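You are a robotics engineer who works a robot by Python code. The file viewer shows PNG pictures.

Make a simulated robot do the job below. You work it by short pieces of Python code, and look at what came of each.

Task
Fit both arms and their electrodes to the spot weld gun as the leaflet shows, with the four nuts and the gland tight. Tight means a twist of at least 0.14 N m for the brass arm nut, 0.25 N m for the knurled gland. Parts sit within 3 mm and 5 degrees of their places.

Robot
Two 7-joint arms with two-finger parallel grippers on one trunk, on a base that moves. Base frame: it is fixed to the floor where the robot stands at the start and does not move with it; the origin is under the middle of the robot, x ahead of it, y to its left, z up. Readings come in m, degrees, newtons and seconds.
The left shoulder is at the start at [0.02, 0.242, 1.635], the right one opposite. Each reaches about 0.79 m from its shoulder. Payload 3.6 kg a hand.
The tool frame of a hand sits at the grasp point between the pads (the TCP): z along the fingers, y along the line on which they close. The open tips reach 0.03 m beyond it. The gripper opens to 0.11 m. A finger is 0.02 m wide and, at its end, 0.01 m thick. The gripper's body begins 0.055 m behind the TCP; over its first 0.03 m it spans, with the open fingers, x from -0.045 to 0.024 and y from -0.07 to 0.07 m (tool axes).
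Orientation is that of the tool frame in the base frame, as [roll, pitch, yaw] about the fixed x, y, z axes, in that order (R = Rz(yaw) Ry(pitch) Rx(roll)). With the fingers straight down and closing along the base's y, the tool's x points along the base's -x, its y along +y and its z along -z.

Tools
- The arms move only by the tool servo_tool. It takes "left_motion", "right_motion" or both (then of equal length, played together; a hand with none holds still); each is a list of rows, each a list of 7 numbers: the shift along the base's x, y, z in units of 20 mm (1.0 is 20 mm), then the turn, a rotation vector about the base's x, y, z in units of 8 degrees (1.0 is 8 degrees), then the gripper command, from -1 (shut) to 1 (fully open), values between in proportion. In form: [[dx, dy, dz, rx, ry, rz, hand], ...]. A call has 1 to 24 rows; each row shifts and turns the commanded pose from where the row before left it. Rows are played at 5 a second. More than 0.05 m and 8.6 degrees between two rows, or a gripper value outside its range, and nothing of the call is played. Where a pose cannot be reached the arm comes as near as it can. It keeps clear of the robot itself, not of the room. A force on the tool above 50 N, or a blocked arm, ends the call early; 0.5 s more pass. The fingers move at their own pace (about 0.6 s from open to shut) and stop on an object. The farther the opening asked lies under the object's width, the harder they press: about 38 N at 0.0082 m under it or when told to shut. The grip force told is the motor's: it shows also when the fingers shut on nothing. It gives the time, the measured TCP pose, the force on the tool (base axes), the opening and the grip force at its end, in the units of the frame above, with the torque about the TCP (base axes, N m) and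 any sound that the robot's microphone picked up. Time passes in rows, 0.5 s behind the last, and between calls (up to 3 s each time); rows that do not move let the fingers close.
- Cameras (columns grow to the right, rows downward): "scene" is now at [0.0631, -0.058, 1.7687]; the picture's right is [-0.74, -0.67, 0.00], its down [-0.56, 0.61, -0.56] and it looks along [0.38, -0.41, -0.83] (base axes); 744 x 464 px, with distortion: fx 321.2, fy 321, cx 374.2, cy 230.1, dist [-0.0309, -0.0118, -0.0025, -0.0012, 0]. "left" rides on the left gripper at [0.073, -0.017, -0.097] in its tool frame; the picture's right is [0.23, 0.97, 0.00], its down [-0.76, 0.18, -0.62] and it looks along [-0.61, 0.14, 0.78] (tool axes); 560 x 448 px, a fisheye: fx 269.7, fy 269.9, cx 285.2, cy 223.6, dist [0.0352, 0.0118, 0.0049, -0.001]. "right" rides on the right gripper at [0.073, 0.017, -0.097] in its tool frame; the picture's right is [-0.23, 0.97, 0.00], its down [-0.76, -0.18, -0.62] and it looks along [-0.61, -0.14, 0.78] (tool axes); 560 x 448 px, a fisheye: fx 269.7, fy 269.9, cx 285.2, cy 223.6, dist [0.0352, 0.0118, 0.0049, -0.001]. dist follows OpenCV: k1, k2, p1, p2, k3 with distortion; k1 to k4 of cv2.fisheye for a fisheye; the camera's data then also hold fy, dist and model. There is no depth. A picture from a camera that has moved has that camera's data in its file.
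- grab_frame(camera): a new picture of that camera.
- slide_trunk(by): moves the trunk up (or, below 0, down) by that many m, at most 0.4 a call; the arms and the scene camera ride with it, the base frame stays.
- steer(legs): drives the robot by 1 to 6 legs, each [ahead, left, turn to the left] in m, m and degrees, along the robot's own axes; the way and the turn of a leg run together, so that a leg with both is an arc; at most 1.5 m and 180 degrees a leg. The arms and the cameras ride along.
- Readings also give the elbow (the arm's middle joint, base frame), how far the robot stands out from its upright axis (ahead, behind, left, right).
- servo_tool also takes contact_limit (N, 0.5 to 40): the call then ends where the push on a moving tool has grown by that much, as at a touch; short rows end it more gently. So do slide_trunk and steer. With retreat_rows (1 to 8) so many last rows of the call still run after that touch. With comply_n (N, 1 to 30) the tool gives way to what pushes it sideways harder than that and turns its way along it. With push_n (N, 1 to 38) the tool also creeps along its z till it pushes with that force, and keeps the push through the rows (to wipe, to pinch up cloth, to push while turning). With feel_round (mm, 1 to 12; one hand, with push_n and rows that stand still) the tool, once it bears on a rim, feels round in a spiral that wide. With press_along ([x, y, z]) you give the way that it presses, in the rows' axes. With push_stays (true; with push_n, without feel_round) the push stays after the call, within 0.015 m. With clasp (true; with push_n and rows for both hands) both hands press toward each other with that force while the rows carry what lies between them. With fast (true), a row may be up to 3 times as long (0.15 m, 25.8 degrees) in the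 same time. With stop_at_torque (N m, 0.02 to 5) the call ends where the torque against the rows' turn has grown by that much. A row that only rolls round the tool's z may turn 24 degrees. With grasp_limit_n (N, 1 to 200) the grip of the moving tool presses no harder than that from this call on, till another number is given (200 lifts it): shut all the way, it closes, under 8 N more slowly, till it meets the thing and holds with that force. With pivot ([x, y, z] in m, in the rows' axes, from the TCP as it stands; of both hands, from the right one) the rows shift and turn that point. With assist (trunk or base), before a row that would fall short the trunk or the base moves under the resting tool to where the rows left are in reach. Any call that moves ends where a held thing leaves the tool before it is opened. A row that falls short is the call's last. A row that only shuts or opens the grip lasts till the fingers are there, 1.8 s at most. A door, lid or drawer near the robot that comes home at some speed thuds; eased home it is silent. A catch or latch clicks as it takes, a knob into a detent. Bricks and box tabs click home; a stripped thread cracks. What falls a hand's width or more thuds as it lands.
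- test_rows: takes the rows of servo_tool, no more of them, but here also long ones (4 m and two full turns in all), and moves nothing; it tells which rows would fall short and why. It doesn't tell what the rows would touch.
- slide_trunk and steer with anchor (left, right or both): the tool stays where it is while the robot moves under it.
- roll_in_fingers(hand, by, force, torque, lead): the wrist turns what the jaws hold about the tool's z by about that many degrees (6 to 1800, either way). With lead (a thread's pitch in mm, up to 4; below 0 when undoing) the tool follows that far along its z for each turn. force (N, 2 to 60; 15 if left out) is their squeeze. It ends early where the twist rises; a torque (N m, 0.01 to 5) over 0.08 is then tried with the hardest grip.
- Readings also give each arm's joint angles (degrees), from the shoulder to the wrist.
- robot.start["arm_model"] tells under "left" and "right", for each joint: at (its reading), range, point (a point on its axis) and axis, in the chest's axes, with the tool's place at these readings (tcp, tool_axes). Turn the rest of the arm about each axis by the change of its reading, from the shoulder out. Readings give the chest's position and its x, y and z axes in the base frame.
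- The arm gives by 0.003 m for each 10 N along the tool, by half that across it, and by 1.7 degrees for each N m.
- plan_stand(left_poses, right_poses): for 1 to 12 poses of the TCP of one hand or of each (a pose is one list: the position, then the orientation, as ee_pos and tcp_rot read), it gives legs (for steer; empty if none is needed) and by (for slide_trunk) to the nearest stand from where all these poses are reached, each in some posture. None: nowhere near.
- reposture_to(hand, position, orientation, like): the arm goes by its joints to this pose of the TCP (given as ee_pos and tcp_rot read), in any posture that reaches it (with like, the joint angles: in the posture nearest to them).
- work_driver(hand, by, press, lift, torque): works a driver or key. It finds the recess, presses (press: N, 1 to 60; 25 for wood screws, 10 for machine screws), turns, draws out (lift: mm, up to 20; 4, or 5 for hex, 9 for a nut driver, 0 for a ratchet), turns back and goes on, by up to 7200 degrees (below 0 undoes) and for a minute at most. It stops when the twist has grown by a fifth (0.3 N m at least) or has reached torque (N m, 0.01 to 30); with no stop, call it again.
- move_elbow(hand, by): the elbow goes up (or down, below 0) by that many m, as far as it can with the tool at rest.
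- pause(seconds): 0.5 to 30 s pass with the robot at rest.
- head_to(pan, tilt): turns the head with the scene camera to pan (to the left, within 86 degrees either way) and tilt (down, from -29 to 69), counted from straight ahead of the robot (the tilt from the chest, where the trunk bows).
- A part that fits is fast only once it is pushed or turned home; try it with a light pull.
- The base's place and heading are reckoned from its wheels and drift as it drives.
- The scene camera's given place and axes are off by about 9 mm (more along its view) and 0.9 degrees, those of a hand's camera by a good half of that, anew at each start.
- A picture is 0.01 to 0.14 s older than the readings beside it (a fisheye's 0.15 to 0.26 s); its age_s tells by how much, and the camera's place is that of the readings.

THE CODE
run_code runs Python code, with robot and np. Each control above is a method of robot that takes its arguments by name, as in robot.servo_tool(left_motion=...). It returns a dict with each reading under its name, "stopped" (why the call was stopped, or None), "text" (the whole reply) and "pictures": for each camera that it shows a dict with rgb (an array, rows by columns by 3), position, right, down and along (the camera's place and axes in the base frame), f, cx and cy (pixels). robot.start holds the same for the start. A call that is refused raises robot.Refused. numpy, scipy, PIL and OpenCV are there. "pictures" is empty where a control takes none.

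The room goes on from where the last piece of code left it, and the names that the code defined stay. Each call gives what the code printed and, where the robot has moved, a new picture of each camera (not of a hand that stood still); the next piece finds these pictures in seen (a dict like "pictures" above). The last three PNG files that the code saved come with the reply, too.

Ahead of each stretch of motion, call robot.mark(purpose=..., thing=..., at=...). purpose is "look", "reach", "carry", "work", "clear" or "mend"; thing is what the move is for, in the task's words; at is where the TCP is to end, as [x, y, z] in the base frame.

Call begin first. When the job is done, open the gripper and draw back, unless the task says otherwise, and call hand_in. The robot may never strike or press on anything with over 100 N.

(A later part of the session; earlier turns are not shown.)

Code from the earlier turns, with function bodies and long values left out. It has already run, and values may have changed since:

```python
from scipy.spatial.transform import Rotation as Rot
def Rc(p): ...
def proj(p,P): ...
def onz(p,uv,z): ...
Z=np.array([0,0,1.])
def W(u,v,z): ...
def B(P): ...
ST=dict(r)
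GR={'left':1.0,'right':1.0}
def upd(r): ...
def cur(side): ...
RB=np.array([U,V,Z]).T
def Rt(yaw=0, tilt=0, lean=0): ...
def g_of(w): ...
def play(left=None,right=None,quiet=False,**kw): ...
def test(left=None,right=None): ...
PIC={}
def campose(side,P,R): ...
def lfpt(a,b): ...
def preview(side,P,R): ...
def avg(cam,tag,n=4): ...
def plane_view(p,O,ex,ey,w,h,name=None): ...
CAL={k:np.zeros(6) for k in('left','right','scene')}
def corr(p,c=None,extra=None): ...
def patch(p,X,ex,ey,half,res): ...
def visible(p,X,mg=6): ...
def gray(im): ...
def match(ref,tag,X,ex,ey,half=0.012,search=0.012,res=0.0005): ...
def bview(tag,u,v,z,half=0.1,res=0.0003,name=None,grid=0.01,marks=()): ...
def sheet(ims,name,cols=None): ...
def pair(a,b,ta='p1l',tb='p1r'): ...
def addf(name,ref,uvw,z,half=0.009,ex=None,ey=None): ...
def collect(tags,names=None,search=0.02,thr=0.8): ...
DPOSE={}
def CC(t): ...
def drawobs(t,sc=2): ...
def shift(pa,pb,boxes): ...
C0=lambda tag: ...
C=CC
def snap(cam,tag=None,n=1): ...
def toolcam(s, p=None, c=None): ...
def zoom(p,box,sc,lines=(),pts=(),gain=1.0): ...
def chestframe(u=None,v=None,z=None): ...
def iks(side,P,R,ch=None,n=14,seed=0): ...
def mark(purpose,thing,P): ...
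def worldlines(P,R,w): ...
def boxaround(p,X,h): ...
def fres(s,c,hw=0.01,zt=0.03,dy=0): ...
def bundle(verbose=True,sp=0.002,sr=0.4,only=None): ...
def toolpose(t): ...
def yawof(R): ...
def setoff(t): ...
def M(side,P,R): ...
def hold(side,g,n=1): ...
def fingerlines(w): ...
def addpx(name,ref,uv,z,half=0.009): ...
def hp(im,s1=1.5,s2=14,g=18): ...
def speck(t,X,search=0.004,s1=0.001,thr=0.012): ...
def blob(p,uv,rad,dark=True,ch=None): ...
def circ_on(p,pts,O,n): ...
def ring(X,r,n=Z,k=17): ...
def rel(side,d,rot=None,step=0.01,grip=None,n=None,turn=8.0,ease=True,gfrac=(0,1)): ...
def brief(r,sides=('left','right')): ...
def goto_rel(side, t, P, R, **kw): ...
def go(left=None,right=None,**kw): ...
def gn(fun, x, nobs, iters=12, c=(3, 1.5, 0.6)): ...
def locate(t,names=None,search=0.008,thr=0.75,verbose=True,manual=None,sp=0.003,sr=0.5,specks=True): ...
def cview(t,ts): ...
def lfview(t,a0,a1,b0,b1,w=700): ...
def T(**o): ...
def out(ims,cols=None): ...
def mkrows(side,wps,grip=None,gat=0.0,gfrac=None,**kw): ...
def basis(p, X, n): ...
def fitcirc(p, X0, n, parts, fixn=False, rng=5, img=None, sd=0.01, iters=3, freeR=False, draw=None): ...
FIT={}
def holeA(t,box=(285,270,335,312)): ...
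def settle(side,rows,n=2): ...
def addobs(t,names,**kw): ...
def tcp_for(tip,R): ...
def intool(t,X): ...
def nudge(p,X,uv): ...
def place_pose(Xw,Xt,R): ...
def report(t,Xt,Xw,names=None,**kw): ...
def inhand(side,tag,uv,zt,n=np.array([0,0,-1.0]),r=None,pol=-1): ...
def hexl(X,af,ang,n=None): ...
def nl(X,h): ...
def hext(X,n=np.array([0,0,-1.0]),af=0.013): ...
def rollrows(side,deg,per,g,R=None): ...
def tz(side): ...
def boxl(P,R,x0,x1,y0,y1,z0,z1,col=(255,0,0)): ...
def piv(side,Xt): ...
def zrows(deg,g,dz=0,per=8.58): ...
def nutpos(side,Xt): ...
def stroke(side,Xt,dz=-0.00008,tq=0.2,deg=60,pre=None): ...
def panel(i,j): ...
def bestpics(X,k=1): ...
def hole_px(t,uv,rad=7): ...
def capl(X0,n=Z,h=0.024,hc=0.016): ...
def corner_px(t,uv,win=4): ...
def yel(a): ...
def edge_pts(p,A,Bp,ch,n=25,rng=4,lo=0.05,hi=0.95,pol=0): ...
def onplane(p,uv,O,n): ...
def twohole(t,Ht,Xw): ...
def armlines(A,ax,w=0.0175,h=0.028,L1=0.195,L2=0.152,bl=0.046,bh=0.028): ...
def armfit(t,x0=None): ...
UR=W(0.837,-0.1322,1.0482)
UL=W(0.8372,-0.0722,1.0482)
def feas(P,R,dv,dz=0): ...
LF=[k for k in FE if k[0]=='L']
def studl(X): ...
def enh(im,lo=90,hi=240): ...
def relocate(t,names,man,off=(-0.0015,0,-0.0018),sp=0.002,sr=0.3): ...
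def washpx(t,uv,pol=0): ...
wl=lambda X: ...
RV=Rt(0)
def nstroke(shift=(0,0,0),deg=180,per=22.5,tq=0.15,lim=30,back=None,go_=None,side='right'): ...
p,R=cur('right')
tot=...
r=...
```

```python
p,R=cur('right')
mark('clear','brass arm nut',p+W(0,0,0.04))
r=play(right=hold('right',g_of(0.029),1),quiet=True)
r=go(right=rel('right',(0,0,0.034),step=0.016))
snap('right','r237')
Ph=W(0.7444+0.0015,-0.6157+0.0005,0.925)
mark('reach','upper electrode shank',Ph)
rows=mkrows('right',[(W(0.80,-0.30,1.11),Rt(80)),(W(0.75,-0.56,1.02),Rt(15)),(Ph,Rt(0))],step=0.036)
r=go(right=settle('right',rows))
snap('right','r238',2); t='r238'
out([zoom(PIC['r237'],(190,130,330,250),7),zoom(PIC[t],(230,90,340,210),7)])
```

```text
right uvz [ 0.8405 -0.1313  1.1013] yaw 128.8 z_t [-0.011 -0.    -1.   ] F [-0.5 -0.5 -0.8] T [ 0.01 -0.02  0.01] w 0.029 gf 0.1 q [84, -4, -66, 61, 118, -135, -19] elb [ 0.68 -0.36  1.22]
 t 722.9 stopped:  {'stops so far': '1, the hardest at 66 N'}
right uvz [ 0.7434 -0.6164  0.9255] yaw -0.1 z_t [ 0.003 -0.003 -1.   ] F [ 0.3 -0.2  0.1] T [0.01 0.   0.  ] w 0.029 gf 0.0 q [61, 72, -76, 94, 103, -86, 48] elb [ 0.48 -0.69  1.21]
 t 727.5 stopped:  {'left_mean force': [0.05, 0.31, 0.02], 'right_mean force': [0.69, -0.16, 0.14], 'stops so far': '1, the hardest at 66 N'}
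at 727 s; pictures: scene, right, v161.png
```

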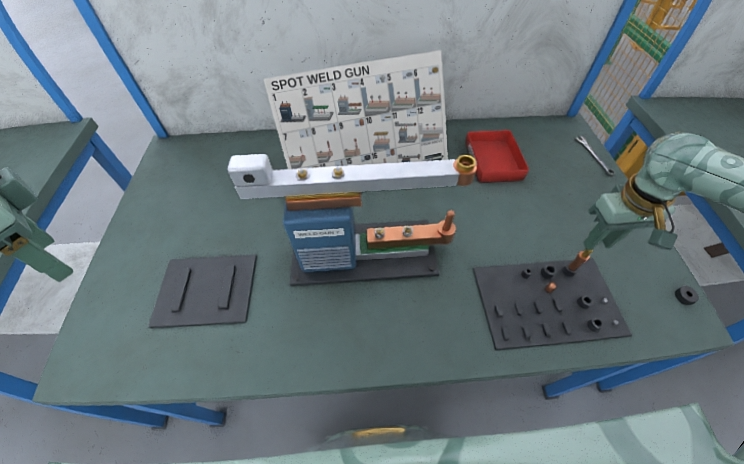

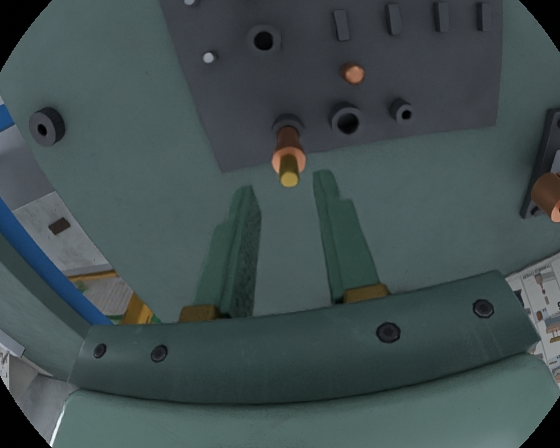

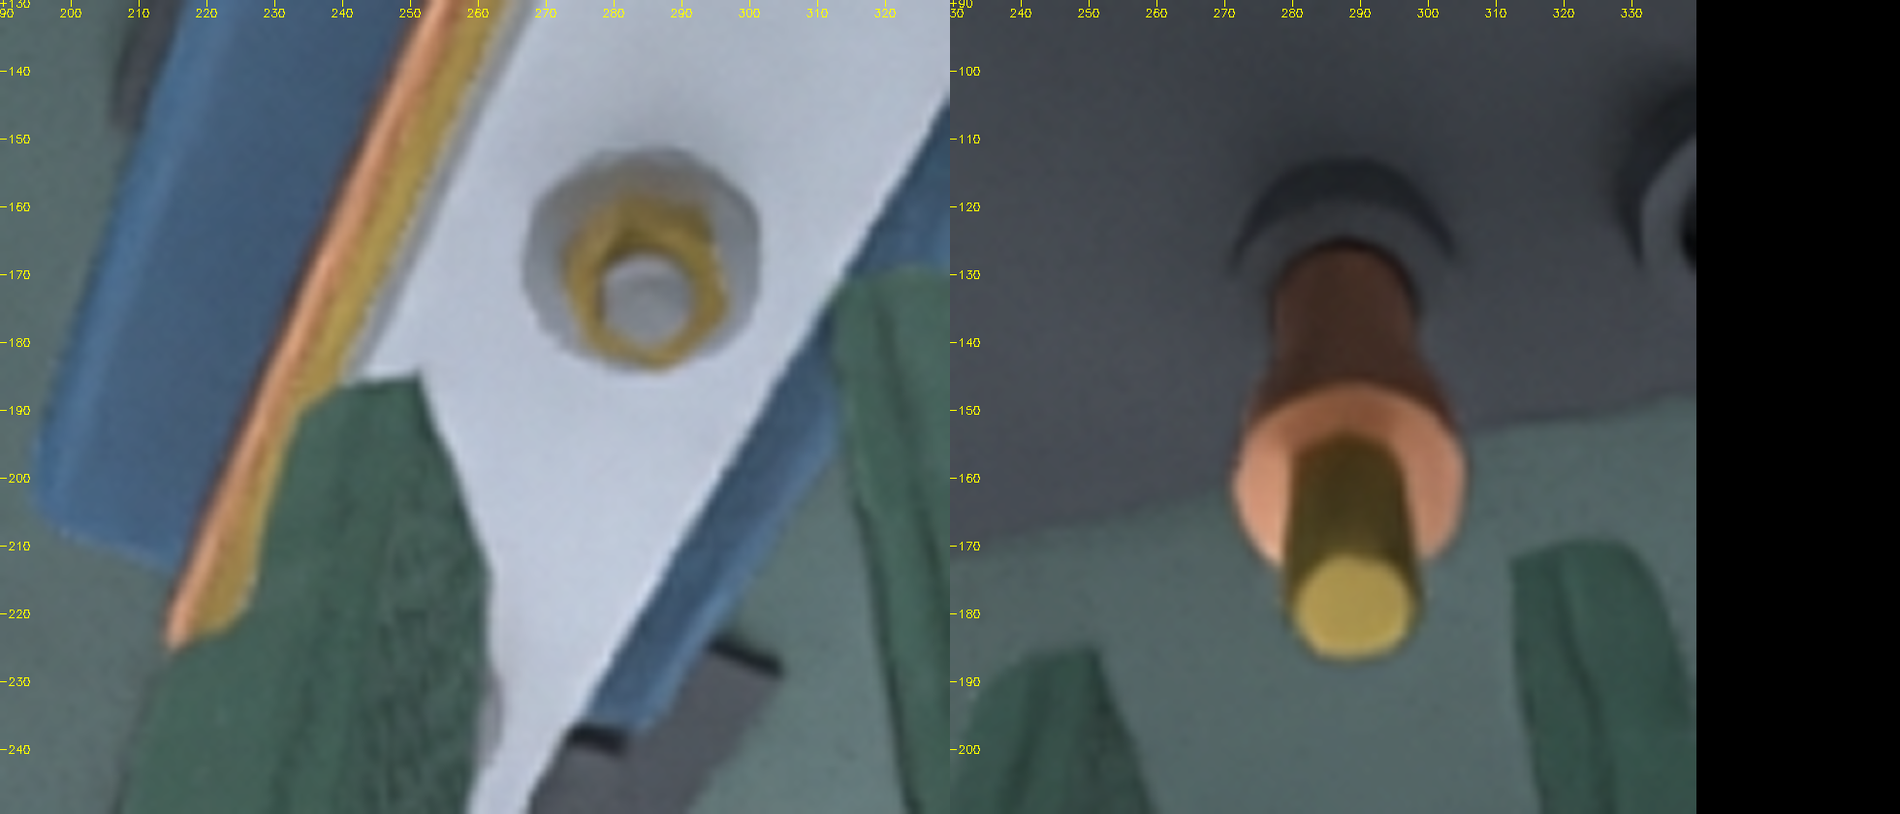

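```python
def setprior(t,off):
    p=PIC[t]; s=p['cam']; p.pop('d0',None); c0=corr(p); Pw=W(*off)+c0['position']
    p['d0']=np.r_[Rc(p).T@(Pw-p['position']),Rot.from_matrix(Rc(p).T@Rc(c0)).as_rotvec()]-CAL[s]; DPOSE[t]=p['d0'].copy()
setprior(t,(-0.001,-0.0003,-0.0015))
print(B(toolpose(t)[0]))
print(T(r209=(330.8,133.2),r238=(289.0,179.0)))
print('collar',T(r209=(321.3,112.3),r238=(288.6,161.0)))
print('gland',T(r202=(155.5,289.7),r238=(41.5,128.5)))
Xs=onz(C(t),(289.0,179.0),0.8784); print(B(Xs))
def shl(X,n=Z): return [ring(X,0.0048,n,25),ring(X-0.0224*n,0.011,n,25),ring(X-0.034*n,0.0105,n,25),ring(X-0.0734*n,0.008,n,25)]
out([zoom(C(t),(250,105,330,195),10,lines=shl(Xs)),zoom(C(t),(10,90,90,170),10)])
```

```text
[ 0.7425 -0.6175  0.923 ]
(array([ 0.7442, -0.6156,  0.8784]), [0.9, 0.5])
collar (array([ 0.7442, -0.6155,  0.8546]), [0.9, 0.5])
gland (array([ 0.66  , -0.854 ,  0.7981]), [0.4, 0.5])
[ 0.7444 -0.6159  0.8784]
at 727 s; pictures: v162.png
```

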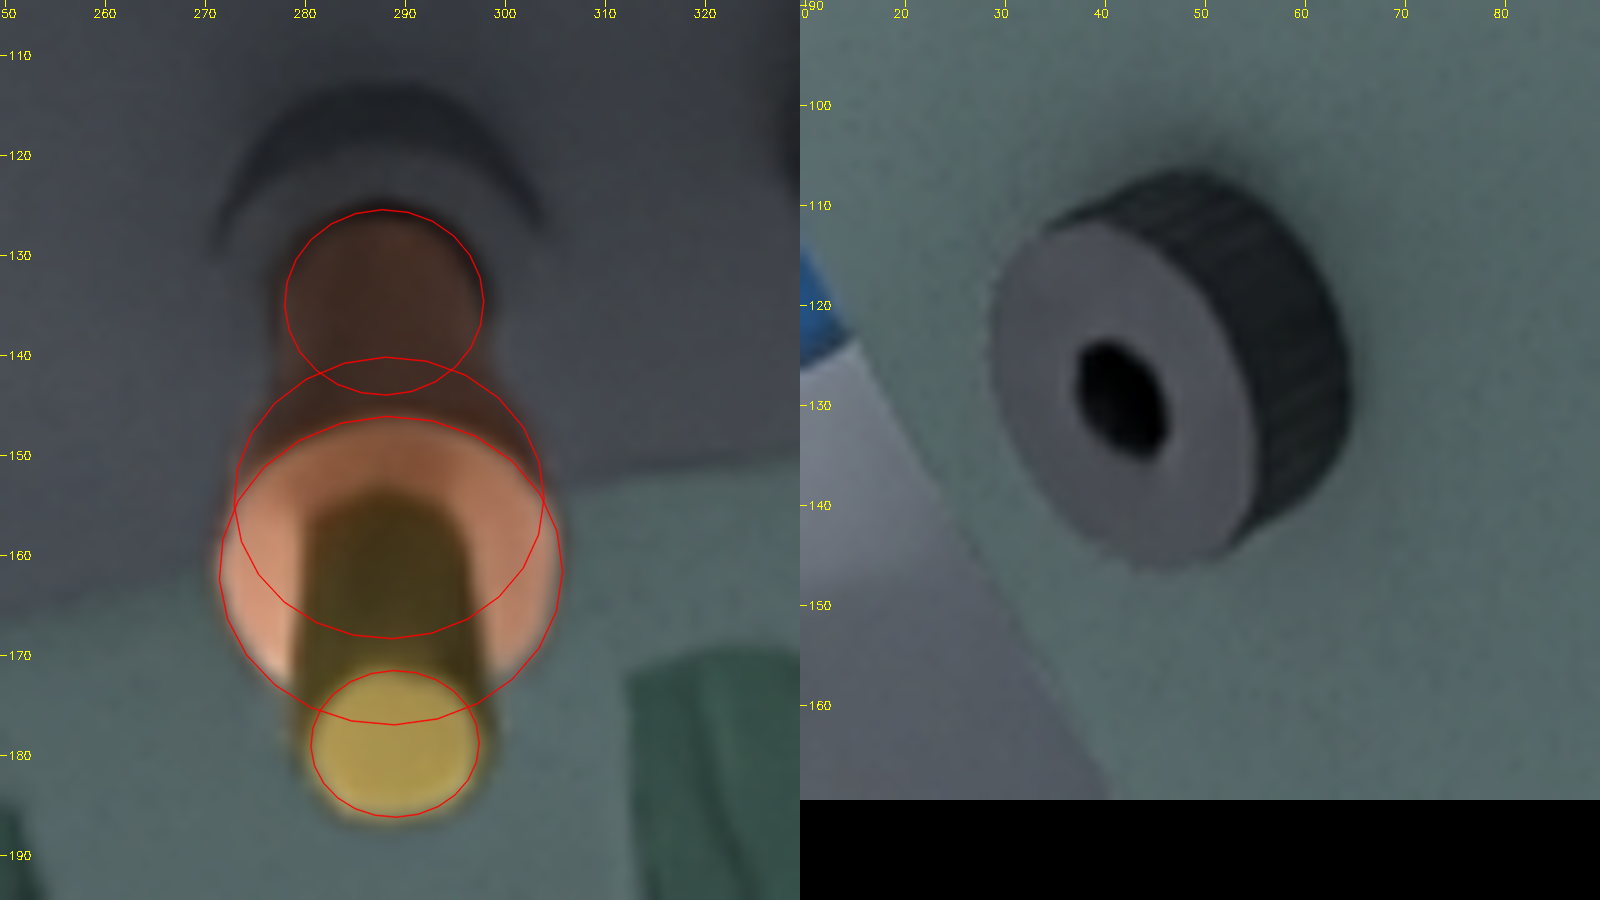

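```python
Pg=place_pose(Xs,np.array([0,0,0.0085]),Rt(0)); mark('reach','upper electrode shank',Pg)
r=go(right=settle('right',goto_rel('right',t,Pg,Rt(0),step=0.009)),contact_limit=4)
snap('right','r239',2); t='r239'
tc=toolcam('right',PIC[t]); Xt=inhand('right',t,(284.5,213),0.0085,r=0.0048,pol=1); print(Xt*1e3)
out([zoom(tc,(240,130,330,240),9,lines=shl(Xt,np.array([0,0,-1.0])))])
```

```text
right uvz [ 0.746  -0.6139  0.8887] yaw -0.3 z_t [-0.005 -0.003 -1.   ] F [-0.2  0.   1.2] T [ 0.02 -0.03  0.01] w 0.029 gf 0.1 q [58, 68, -77, 89, 100, -82, 46] elb [ 0.49 -0.69  1.19]
 t 729.6 stopped:  {'left_mean force': [-0.63, 0.37, -0.22], 'right_mean force': [-0.4, 0.37, -0.19], 'stops so far': '1, the hardest at 66 N'}
[ 0.119  -2.1023  8.5002]
at 730 s; pictures: scene, right, v163.png
```

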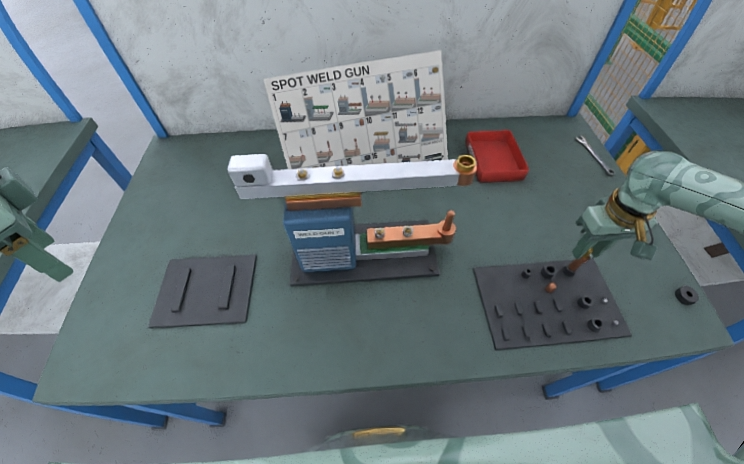

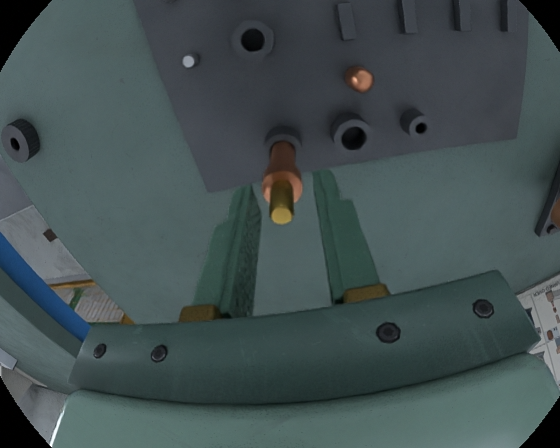

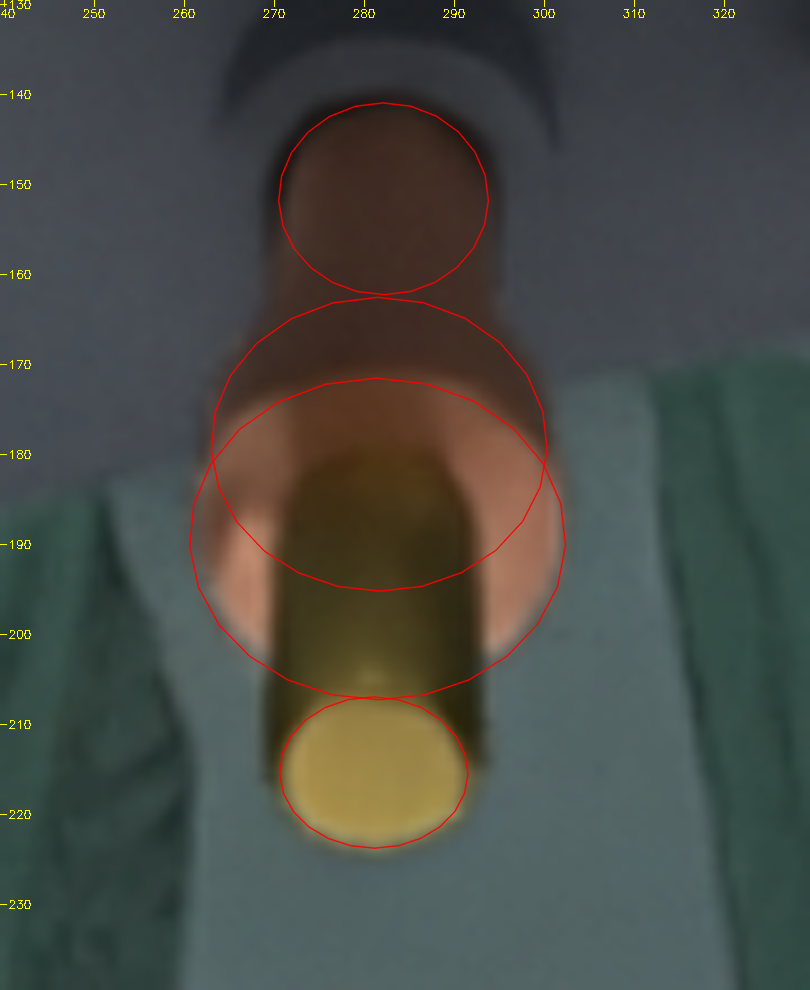

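```python
R=cur('right')[1]; d=R@np.array([0,-0.002,0])
r=play(right=[[*map(float,d/0.02),0,0,0,GR['right']]]+hold('right',-1,1),grasp_limit_n=200)
if 0.009<ST['right_grip_width']<0.0135:
    mark('carry','upper electrode shank',W(0.8366,-0.346,1.078))
    r=go(right=settle('right',rel('right',(0,0,0.032),n=5)),contact_limit=8)
snap('right','r240',3); t='r240'
tc=toolcam('right',PIC[t]); Xt=inhand('right',t,(285.5,215),0.0085,r=0.0048,pol=1); print(Xt*1e3)
out([zoom(tc,(240,115,330,240),9,lines=shl(Xt,np.array([0,0,-1.0]))),zoom(tc,(255,120,315,180),14,gain=1.8)])
```

```text
right uvz [ 0.7461 -0.6151  0.8895] yaw -0.3 z_t [-0.005 -0.002 -1.   ] F [-0.1 -0.7  0.2] T [0.   0.   0.01] w 0.0108 gf 37.7 q [58, 68, -77, 89, 100, -82, 45] elb [ 0.49 -0.69  1.19]
 t 730.3 stopped:  {'stops so far': '1, the hardest at 66 N'}
right uvz [ 0.7477 -0.6148  0.9209] yaw -0.3 z_t [-0.005 -0.003 -1.   ] F [-0.7 -0.4 -1.6] T [-0.02 -0.02  0.02] w 0.0108 gf 38.6 q [61, 70, -76, 92, 103, -87, 48] elb [ 0.48 -0.69  1.21]
 t 732.2 stopped:  {'left_mean force': [-0.11, 0.08, -0.23], 'right_mean force': [-0.47, -0.07, -0.63], 'stops so far': '1, the hardest at 66 N'}
[0.2819 0.1532 8.5001]
at 732 s; pictures: scene, right, v164.png
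```

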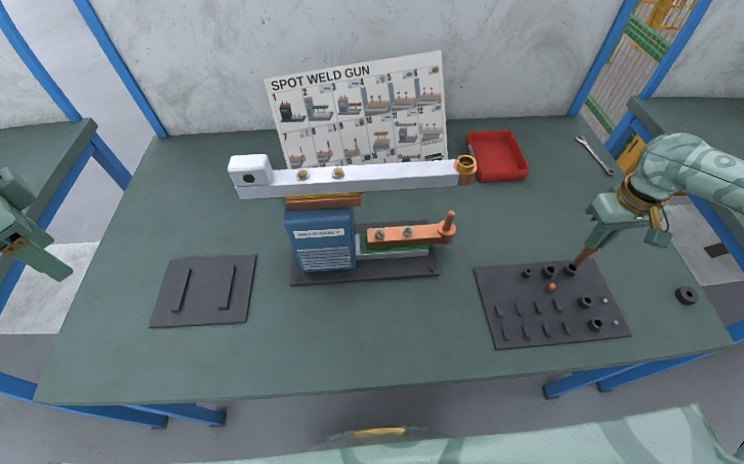

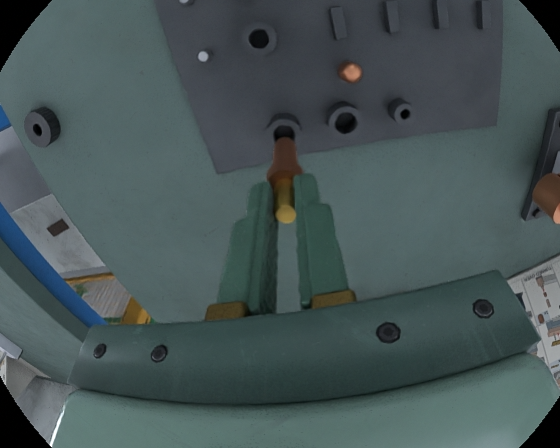

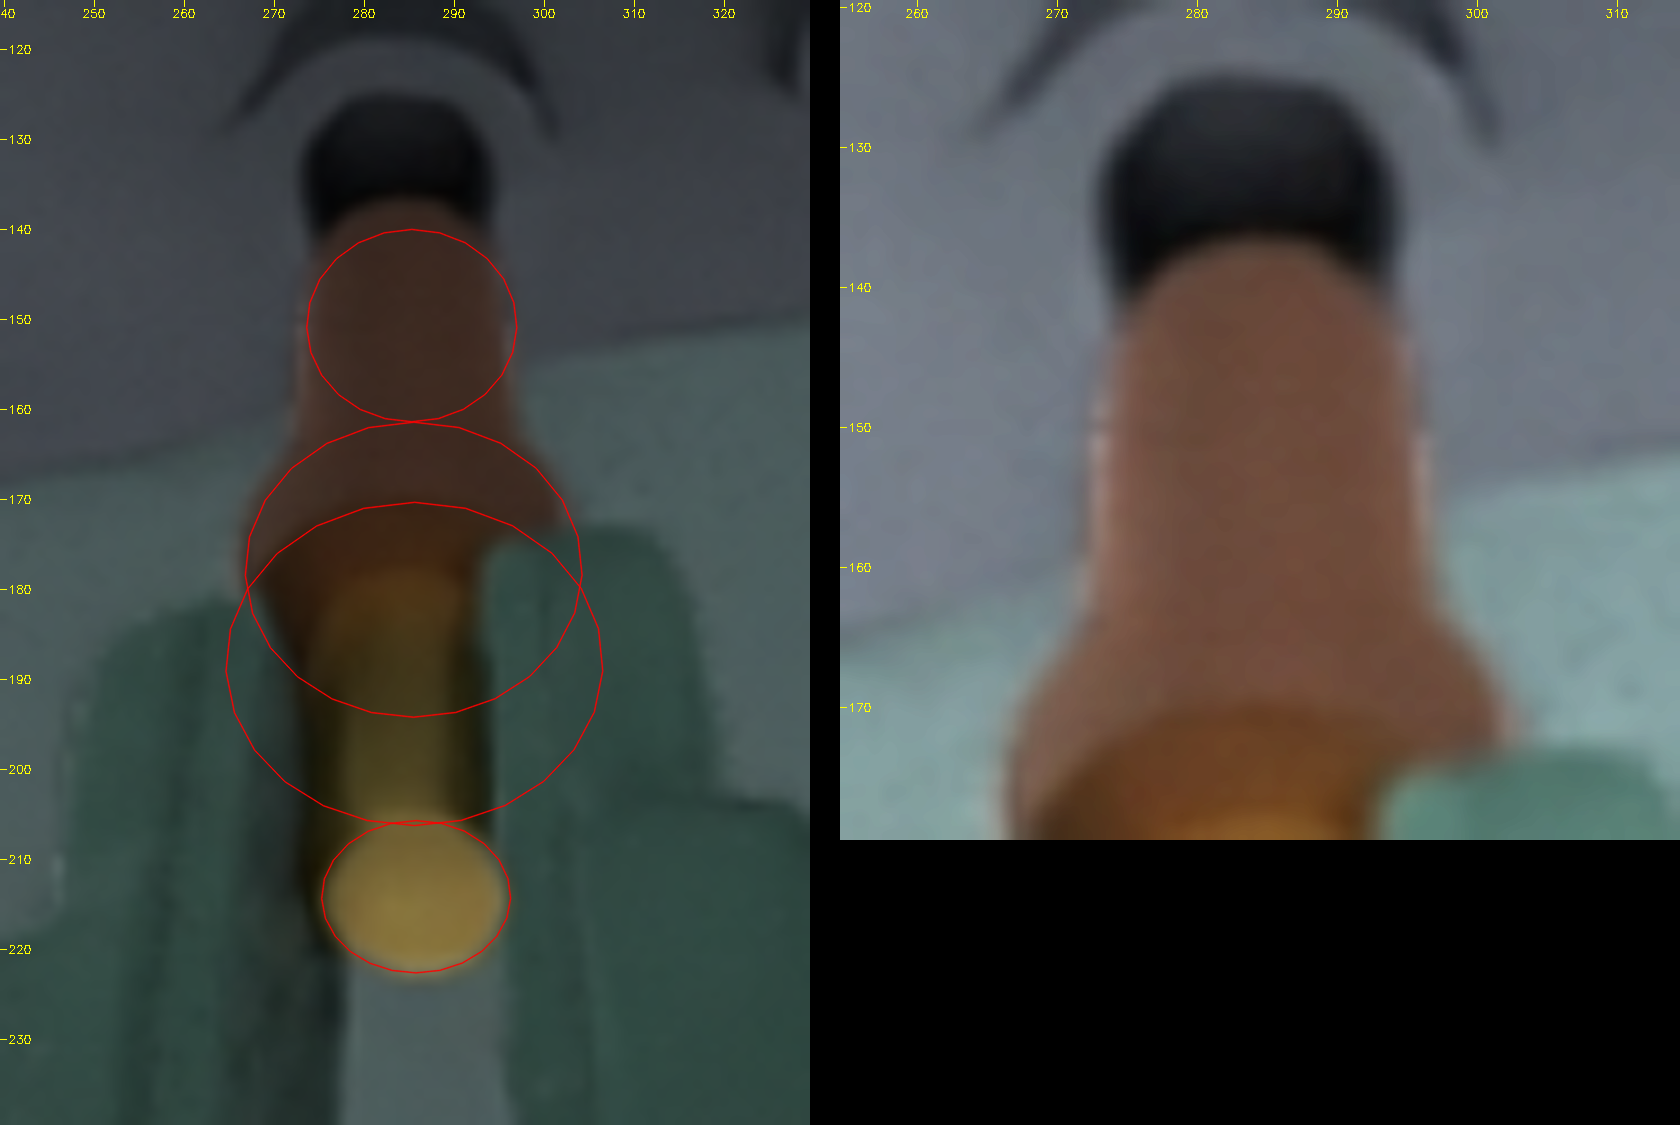

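```python
HOLD=W(0.8366,-0.346,1.0465)
Ph=W(0.8366+0.002,-0.346+0.001,1.168)
rows=mkrows('right',[(W(0.755,-0.59,1.03),Rt(0)),(W(0.80,-0.44,1.165),Rt(0)),(Ph,Rt(0))],step=0.034)
r=go(right=settle('right',rows))
snap('right','r241',3); snap('scene','s241',3); t='r241'
out([zoom(PIC[t],(235,85,335,185),9),zoom(PIC['s241'],(420,90,520,260),5)])
```

```text
right uvz [ 0.8364 -0.3466  1.168 ] yaw 0.2 z_t [ 0.002  0.003 -1.   ] F [ 0.1 -0.4 -0.3] T [-0.02 -0.04  0.  ] w 0.0107 gf 37.3 q [100, 34, -82, 87, 138, -126, 98] elb [ 0.64 -0.56  1.3 ]
 t 735.6 stopped:  {'left_mean force': [-0.31, 0.0, -0.24], 'right_mean force': [0.66, 0.33, -0.84], 'stops so far': '1, the hardest at 66 N'}
at 736 s; pictures: scene, right, v165.png
```

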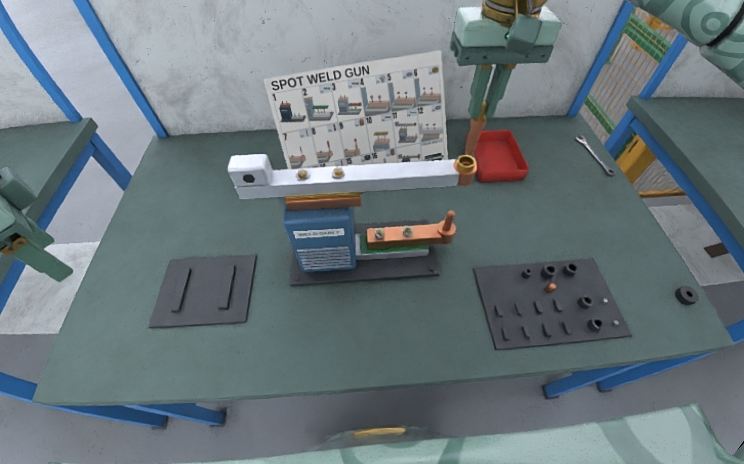

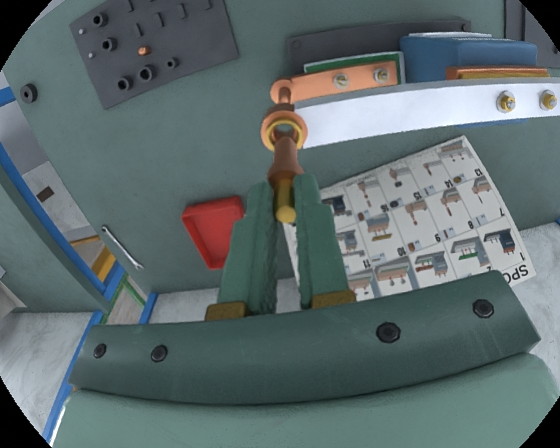

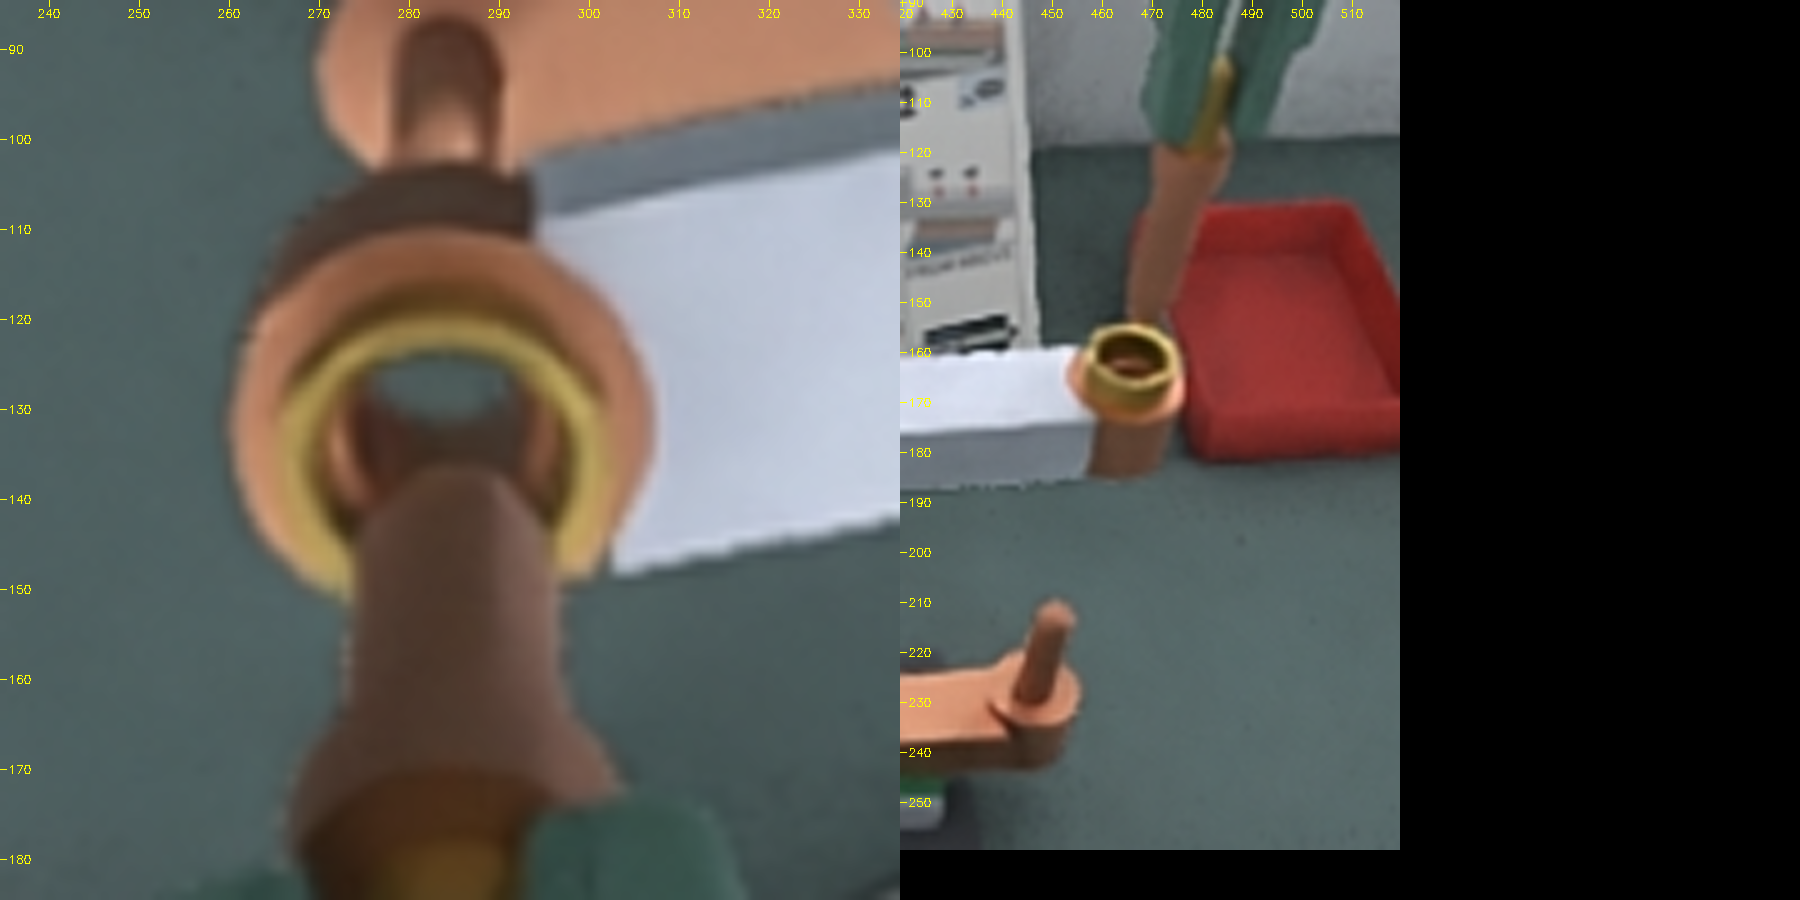

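```python
P,R=relocate(t,LF,{},off=(-0.0015,-0.0005,-0.0015),sp=0.0012,sr=0.25)
print(proj(C(t),np.array([UL,UR])))
X0=onz(C(t),(284,131),1.0348)
Xh=fitcirc(C(t),X0,Z,[(0.020,0,100,240,1)],fixn=True,rng=3,freeR=True); print('holder top',B(Xh),0.020+FIT['dR'],FIT['res'].std()); L=FIT['lines']
X1=onz(C(t),(283.7,136),1.046)
Yg=PIC[t]['rgb'].astype(float); yel=(Yg[...,1]-Yg[...,2])
Xr=fitcirc(C(t),X1,Z,[(0.0145,0,60,300,1)],fixn=True,rng=2,freeR=True,img=yel); print('ring outer',B(Xr),0.0145+FIT['dR'],FIT['res'].std()); L+=FIT['lines']
Xi=fitcirc(C(t),X1,Z,[(0.0115,0,50,310,-1)],fixn=True,rng=2,freeR=True); print('ring inner',B(Xi),0.0115+FIT['dR'],FIT['res'].std()); L+=FIT['lines']
tc=toolcam('right',PIC[t]); nz=np.array([0,0,-1.0])
Xb=fitcirc(tc,np.array([0,0,0.0895]),nz,[(0.008,0,110,250,0)],fixn=True,rng=2.5); print('body end',Xb*1e3,FIT['res'].std())
L.append((ring(P+R@Xb,0.008,Z,33),(0,255,0)))
print('end - ring',(B(P+R@Xb)-B(Xi))*1e3)
out([zoom(C(t),(252,100,316,164),15,lines=L),zoom(C(t),(485,80,560,125),10,lines=studl(UL)[:1]+studl(UR)[:1])])
```

```text
r241 10 {'L00': 0.2, 'L01': 0.1, 'L02': 0.1, 'L10': 0.1, 'L30': 0.2, 'L31': 0.1, 'L32': 0.1, 'L40': 0.0, 'L41': 0.0, 'L42': 0.1}
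off right [-1.1  1.  -4.5] [ 0.07 -0.06  0.13]
tool [ 0.8353 -0.3456  1.1635] reading [ 0.8364 -0.3466  1.168 ]
[[555.4475 103.3231]
 [513.3164 105.1991]]
holder top [ 0.8389 -0.3467  1.0348] 0.020738523760763124 1.0397651801714431
ring outer [ 0.8388 -0.3469  1.046 ] 0.0155099599974357 0.6154057344981163
ring inner [ 0.8375 -0.3466  1.046 ] 0.011996037688275993 0.5357894357321721
body end [ 0.2274 -0.3392 89.5   ] 0.778389975860666
end - ring [-2.1631  1.0823 27.9797]
at 736 s; pictures: v166.png
```

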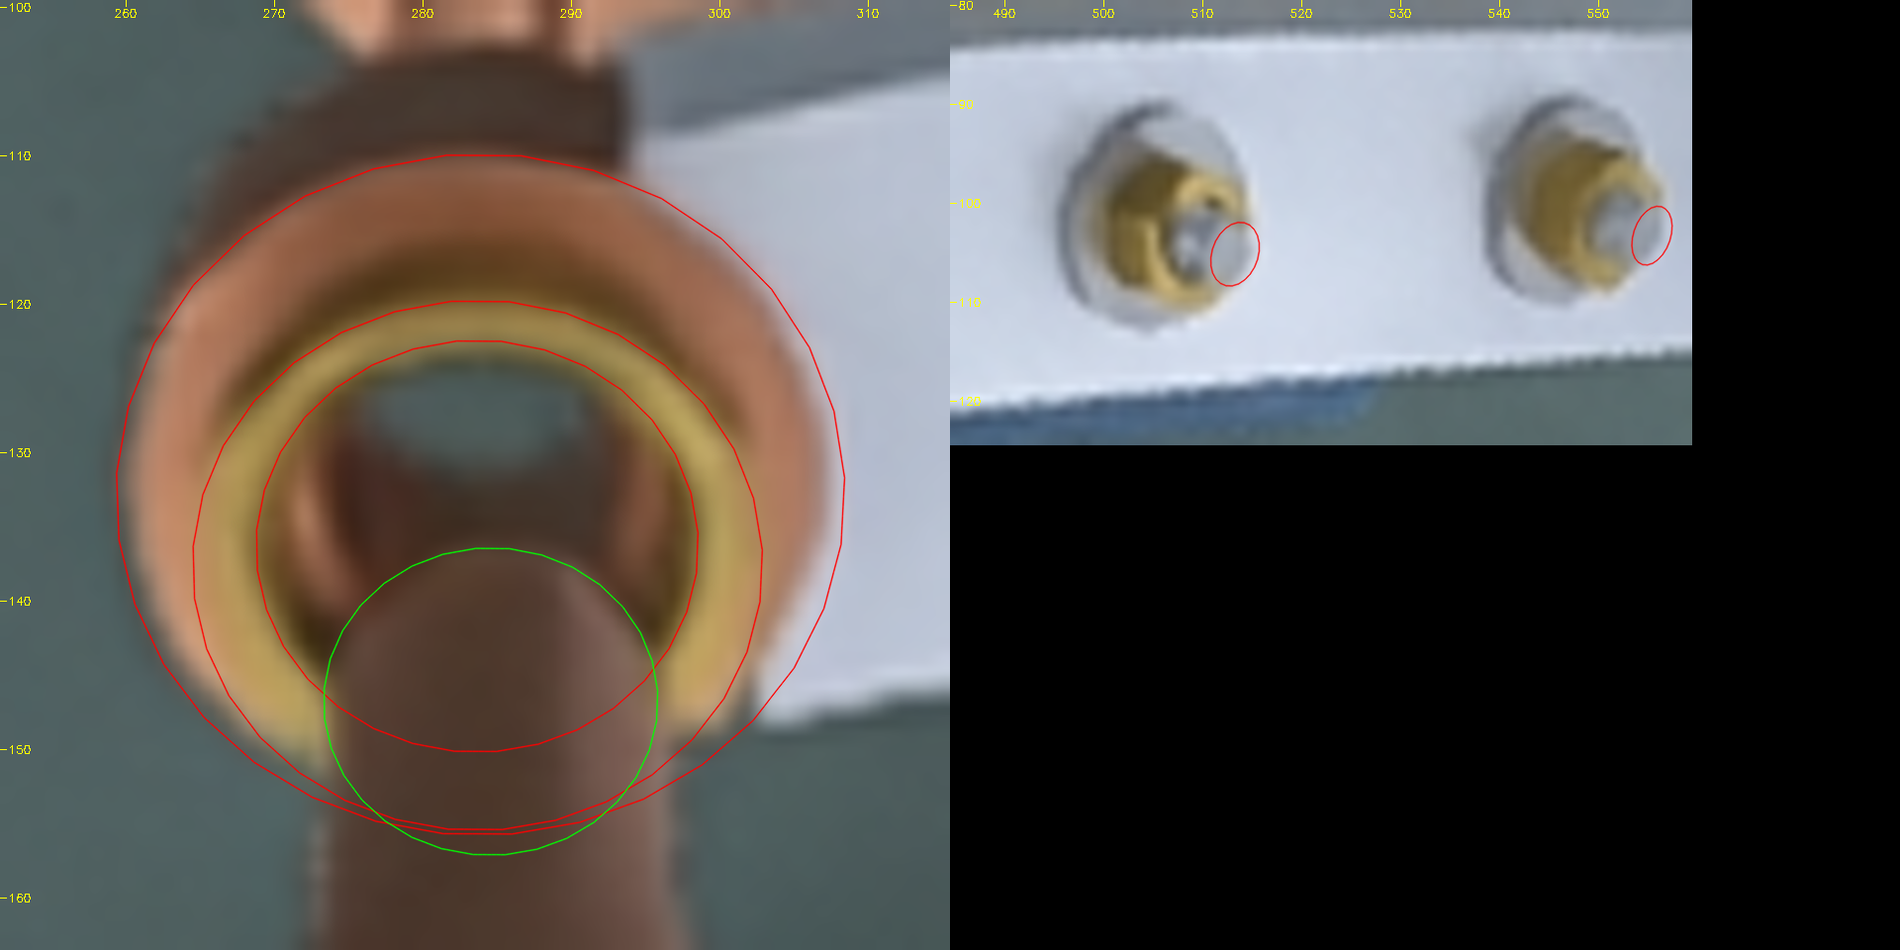

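```python
P,R=relocate(t,LF,{'uRt':(511.4,104.3),'uLt':(553.3,102.2)},off=(-0.0015,-0.0005,-0.0015),sp=0.0008,sr=0.25)
X0=onz(C(t),(284,131),1.0348)
Xh=fitcirc(C(t),X0,Z,[(0.020,0,50,310,0)],fixn=True,rng=2); print('holder top',B(Xh),FIT['res'].std()); L=FIT['lines']
X1=onz(C(t),(283.7,136),1.046)
Xi=fitcirc(C(t),X1,Z,[(0.012,0,45,315,-1),(0.0148,0,140,220,1)],fixn=True,rng=2); print('ring',B(Xi),FIT['res'].std()); L+=FIT['lines']
L.append((ring(P+R@Xb,0.008,Z,33),(0,255,0)))
print('end - ring',(B(P+R@Xb)-B(Xi))*1e3,'end - holder',(B(P+R@Xb)-B(Xh))*1e3, 'axis',(RB.T@R@(Xb-Xt))/np.linalg.norm(Xb-Xt))
out([zoom(C(t),(252,100,316,164),15,lines=L)])
```

```text
r241 12 {'L00': 0.2, 'L01': 0.2, 'L02': 0.4, 'L10': 0.1, 'L30': 0.3, 'L31': 0.1, 'L32': 0.1, 'L40': 0.2, 'L41': 0.1, 'L42': 0.0, 'uRt': 1.2, 'uLt': 1.5}
off right [-1.   1.4 -3.9] [0.1  0.05 0.  ]
tool [ 0.8354 -0.3452  1.1641] reading [ 0.8364 -0.3466  1.168 ]
holder top [ 0.8381 -0.3463  1.0348] 0.32971010187480293
ring [ 0.8379 -0.3462  1.046 ] 0.520587894857389
end - ring [-2.648   1.1271 28.5988] end - holder [-2.8141  1.226  39.7989] axis [ 0.0016 -0.0008 -1.    ]
at 736 s; pictures: v167.png
```

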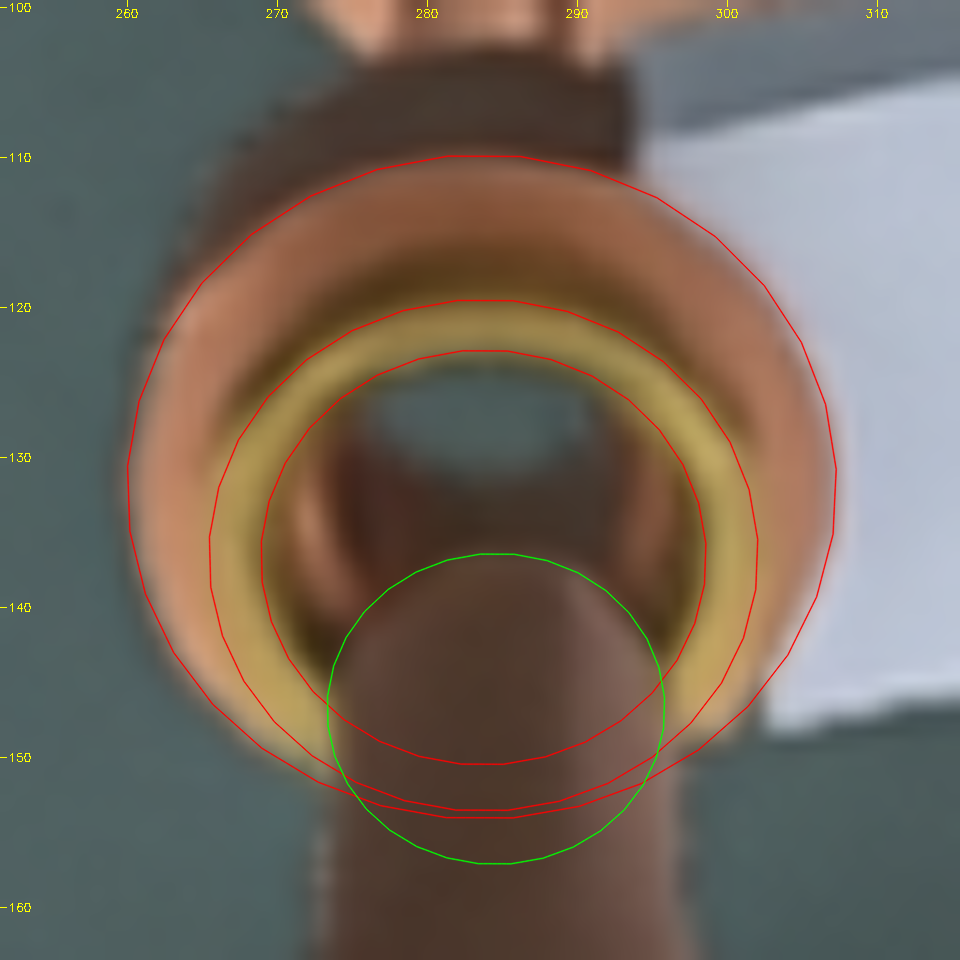

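```python
p,R=cur('right')
rows=mkrows('right',[(p+W(0.003,-0.0012,-0.012),R),(p+W(0.003,-0.0012,-0.031),R)],step=0.005)
r=go(right=settle('right',rows),contact_limit=3)
snap('right','r242',3); t='r242'
P,R=relocate(t,LF,{},off=(-0.001,0.001,-0.003),sp=0.0008,sr=0.25)
X0=onz(C(t),(284.5,142),1.0348)
Xh=fitcirc(C(t),X0,Z,[(0.020,0,60,300,0)],fixn=True,rng=3); print('holder top',B(Xh),FIT['res'].std()); L=FIT['lines']
Xi=fitcirc(C(t),Xh+0.0112*Z,Z,[(0.012,0,90,270,-1),(0.0148,0,140,220,1)],fixn=True,rng=2); print('ring',B(Xi),FIT['res'].std()); L+=FIT['lines']
L.append((ring(P+R@Xb,0.008,Z,33),(0,255,0)))
print('end - ring',(B(P+R@Xb)-B(Xi))*1e3,'end - holder',(B(P+R@Xb)-B(Xh))*1e3)
out([zoom(C(t),(250,108,320,178),13,lines=L),zoom(C(t),(250,108,320,178),13)])
```

```text
right uvz [ 0.8416 -0.3471  1.1381] yaw 0.2 z_t [ 0.002  0.002 -1.   ] F [-1.1  0.7 -1.3] T [ 0.   -0.01 -0.01] w 0.0107 gf 38.1 q [96, 34, -81, 87, 133, -123, 96] elb [ 0.65 -0.56  1.28]
 t 737.8 stopped:  {'left_mean force': [0.07, 0.04, -0.35], 'right_mean force': [-0.36, -0.14, -0.62], 'stops so far': '1, the hardest at 66 N'}
r242 10 {'L00': 0.4, 'L01': 0.3, 'L02': 0.2, 'L10': 0.2, 'L30': 0.2, 'L31': 0.1, 'L32': 0.1, 'L40': 0.2, 'L41': 0.2, 'L42': 0.2}
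off right [-1.6  0.6 -3.6] [ 0.11 -0.1   0.08]
tool [ 0.8399 -0.3465  1.1345] reading [ 0.8416 -0.3471  1.1381]
holder top [ 0.8386 -0.3457  1.0348] 0.3162265081456926
ring [ 0.8382 -0.3457  1.046 ] 0.5704137152373829
end - ring [ 1.8392 -0.7863 -1.0278] end - holder [ 1.3823 -0.7624 10.1722]
at 738 s; pictures: scene, right, v168.png
```

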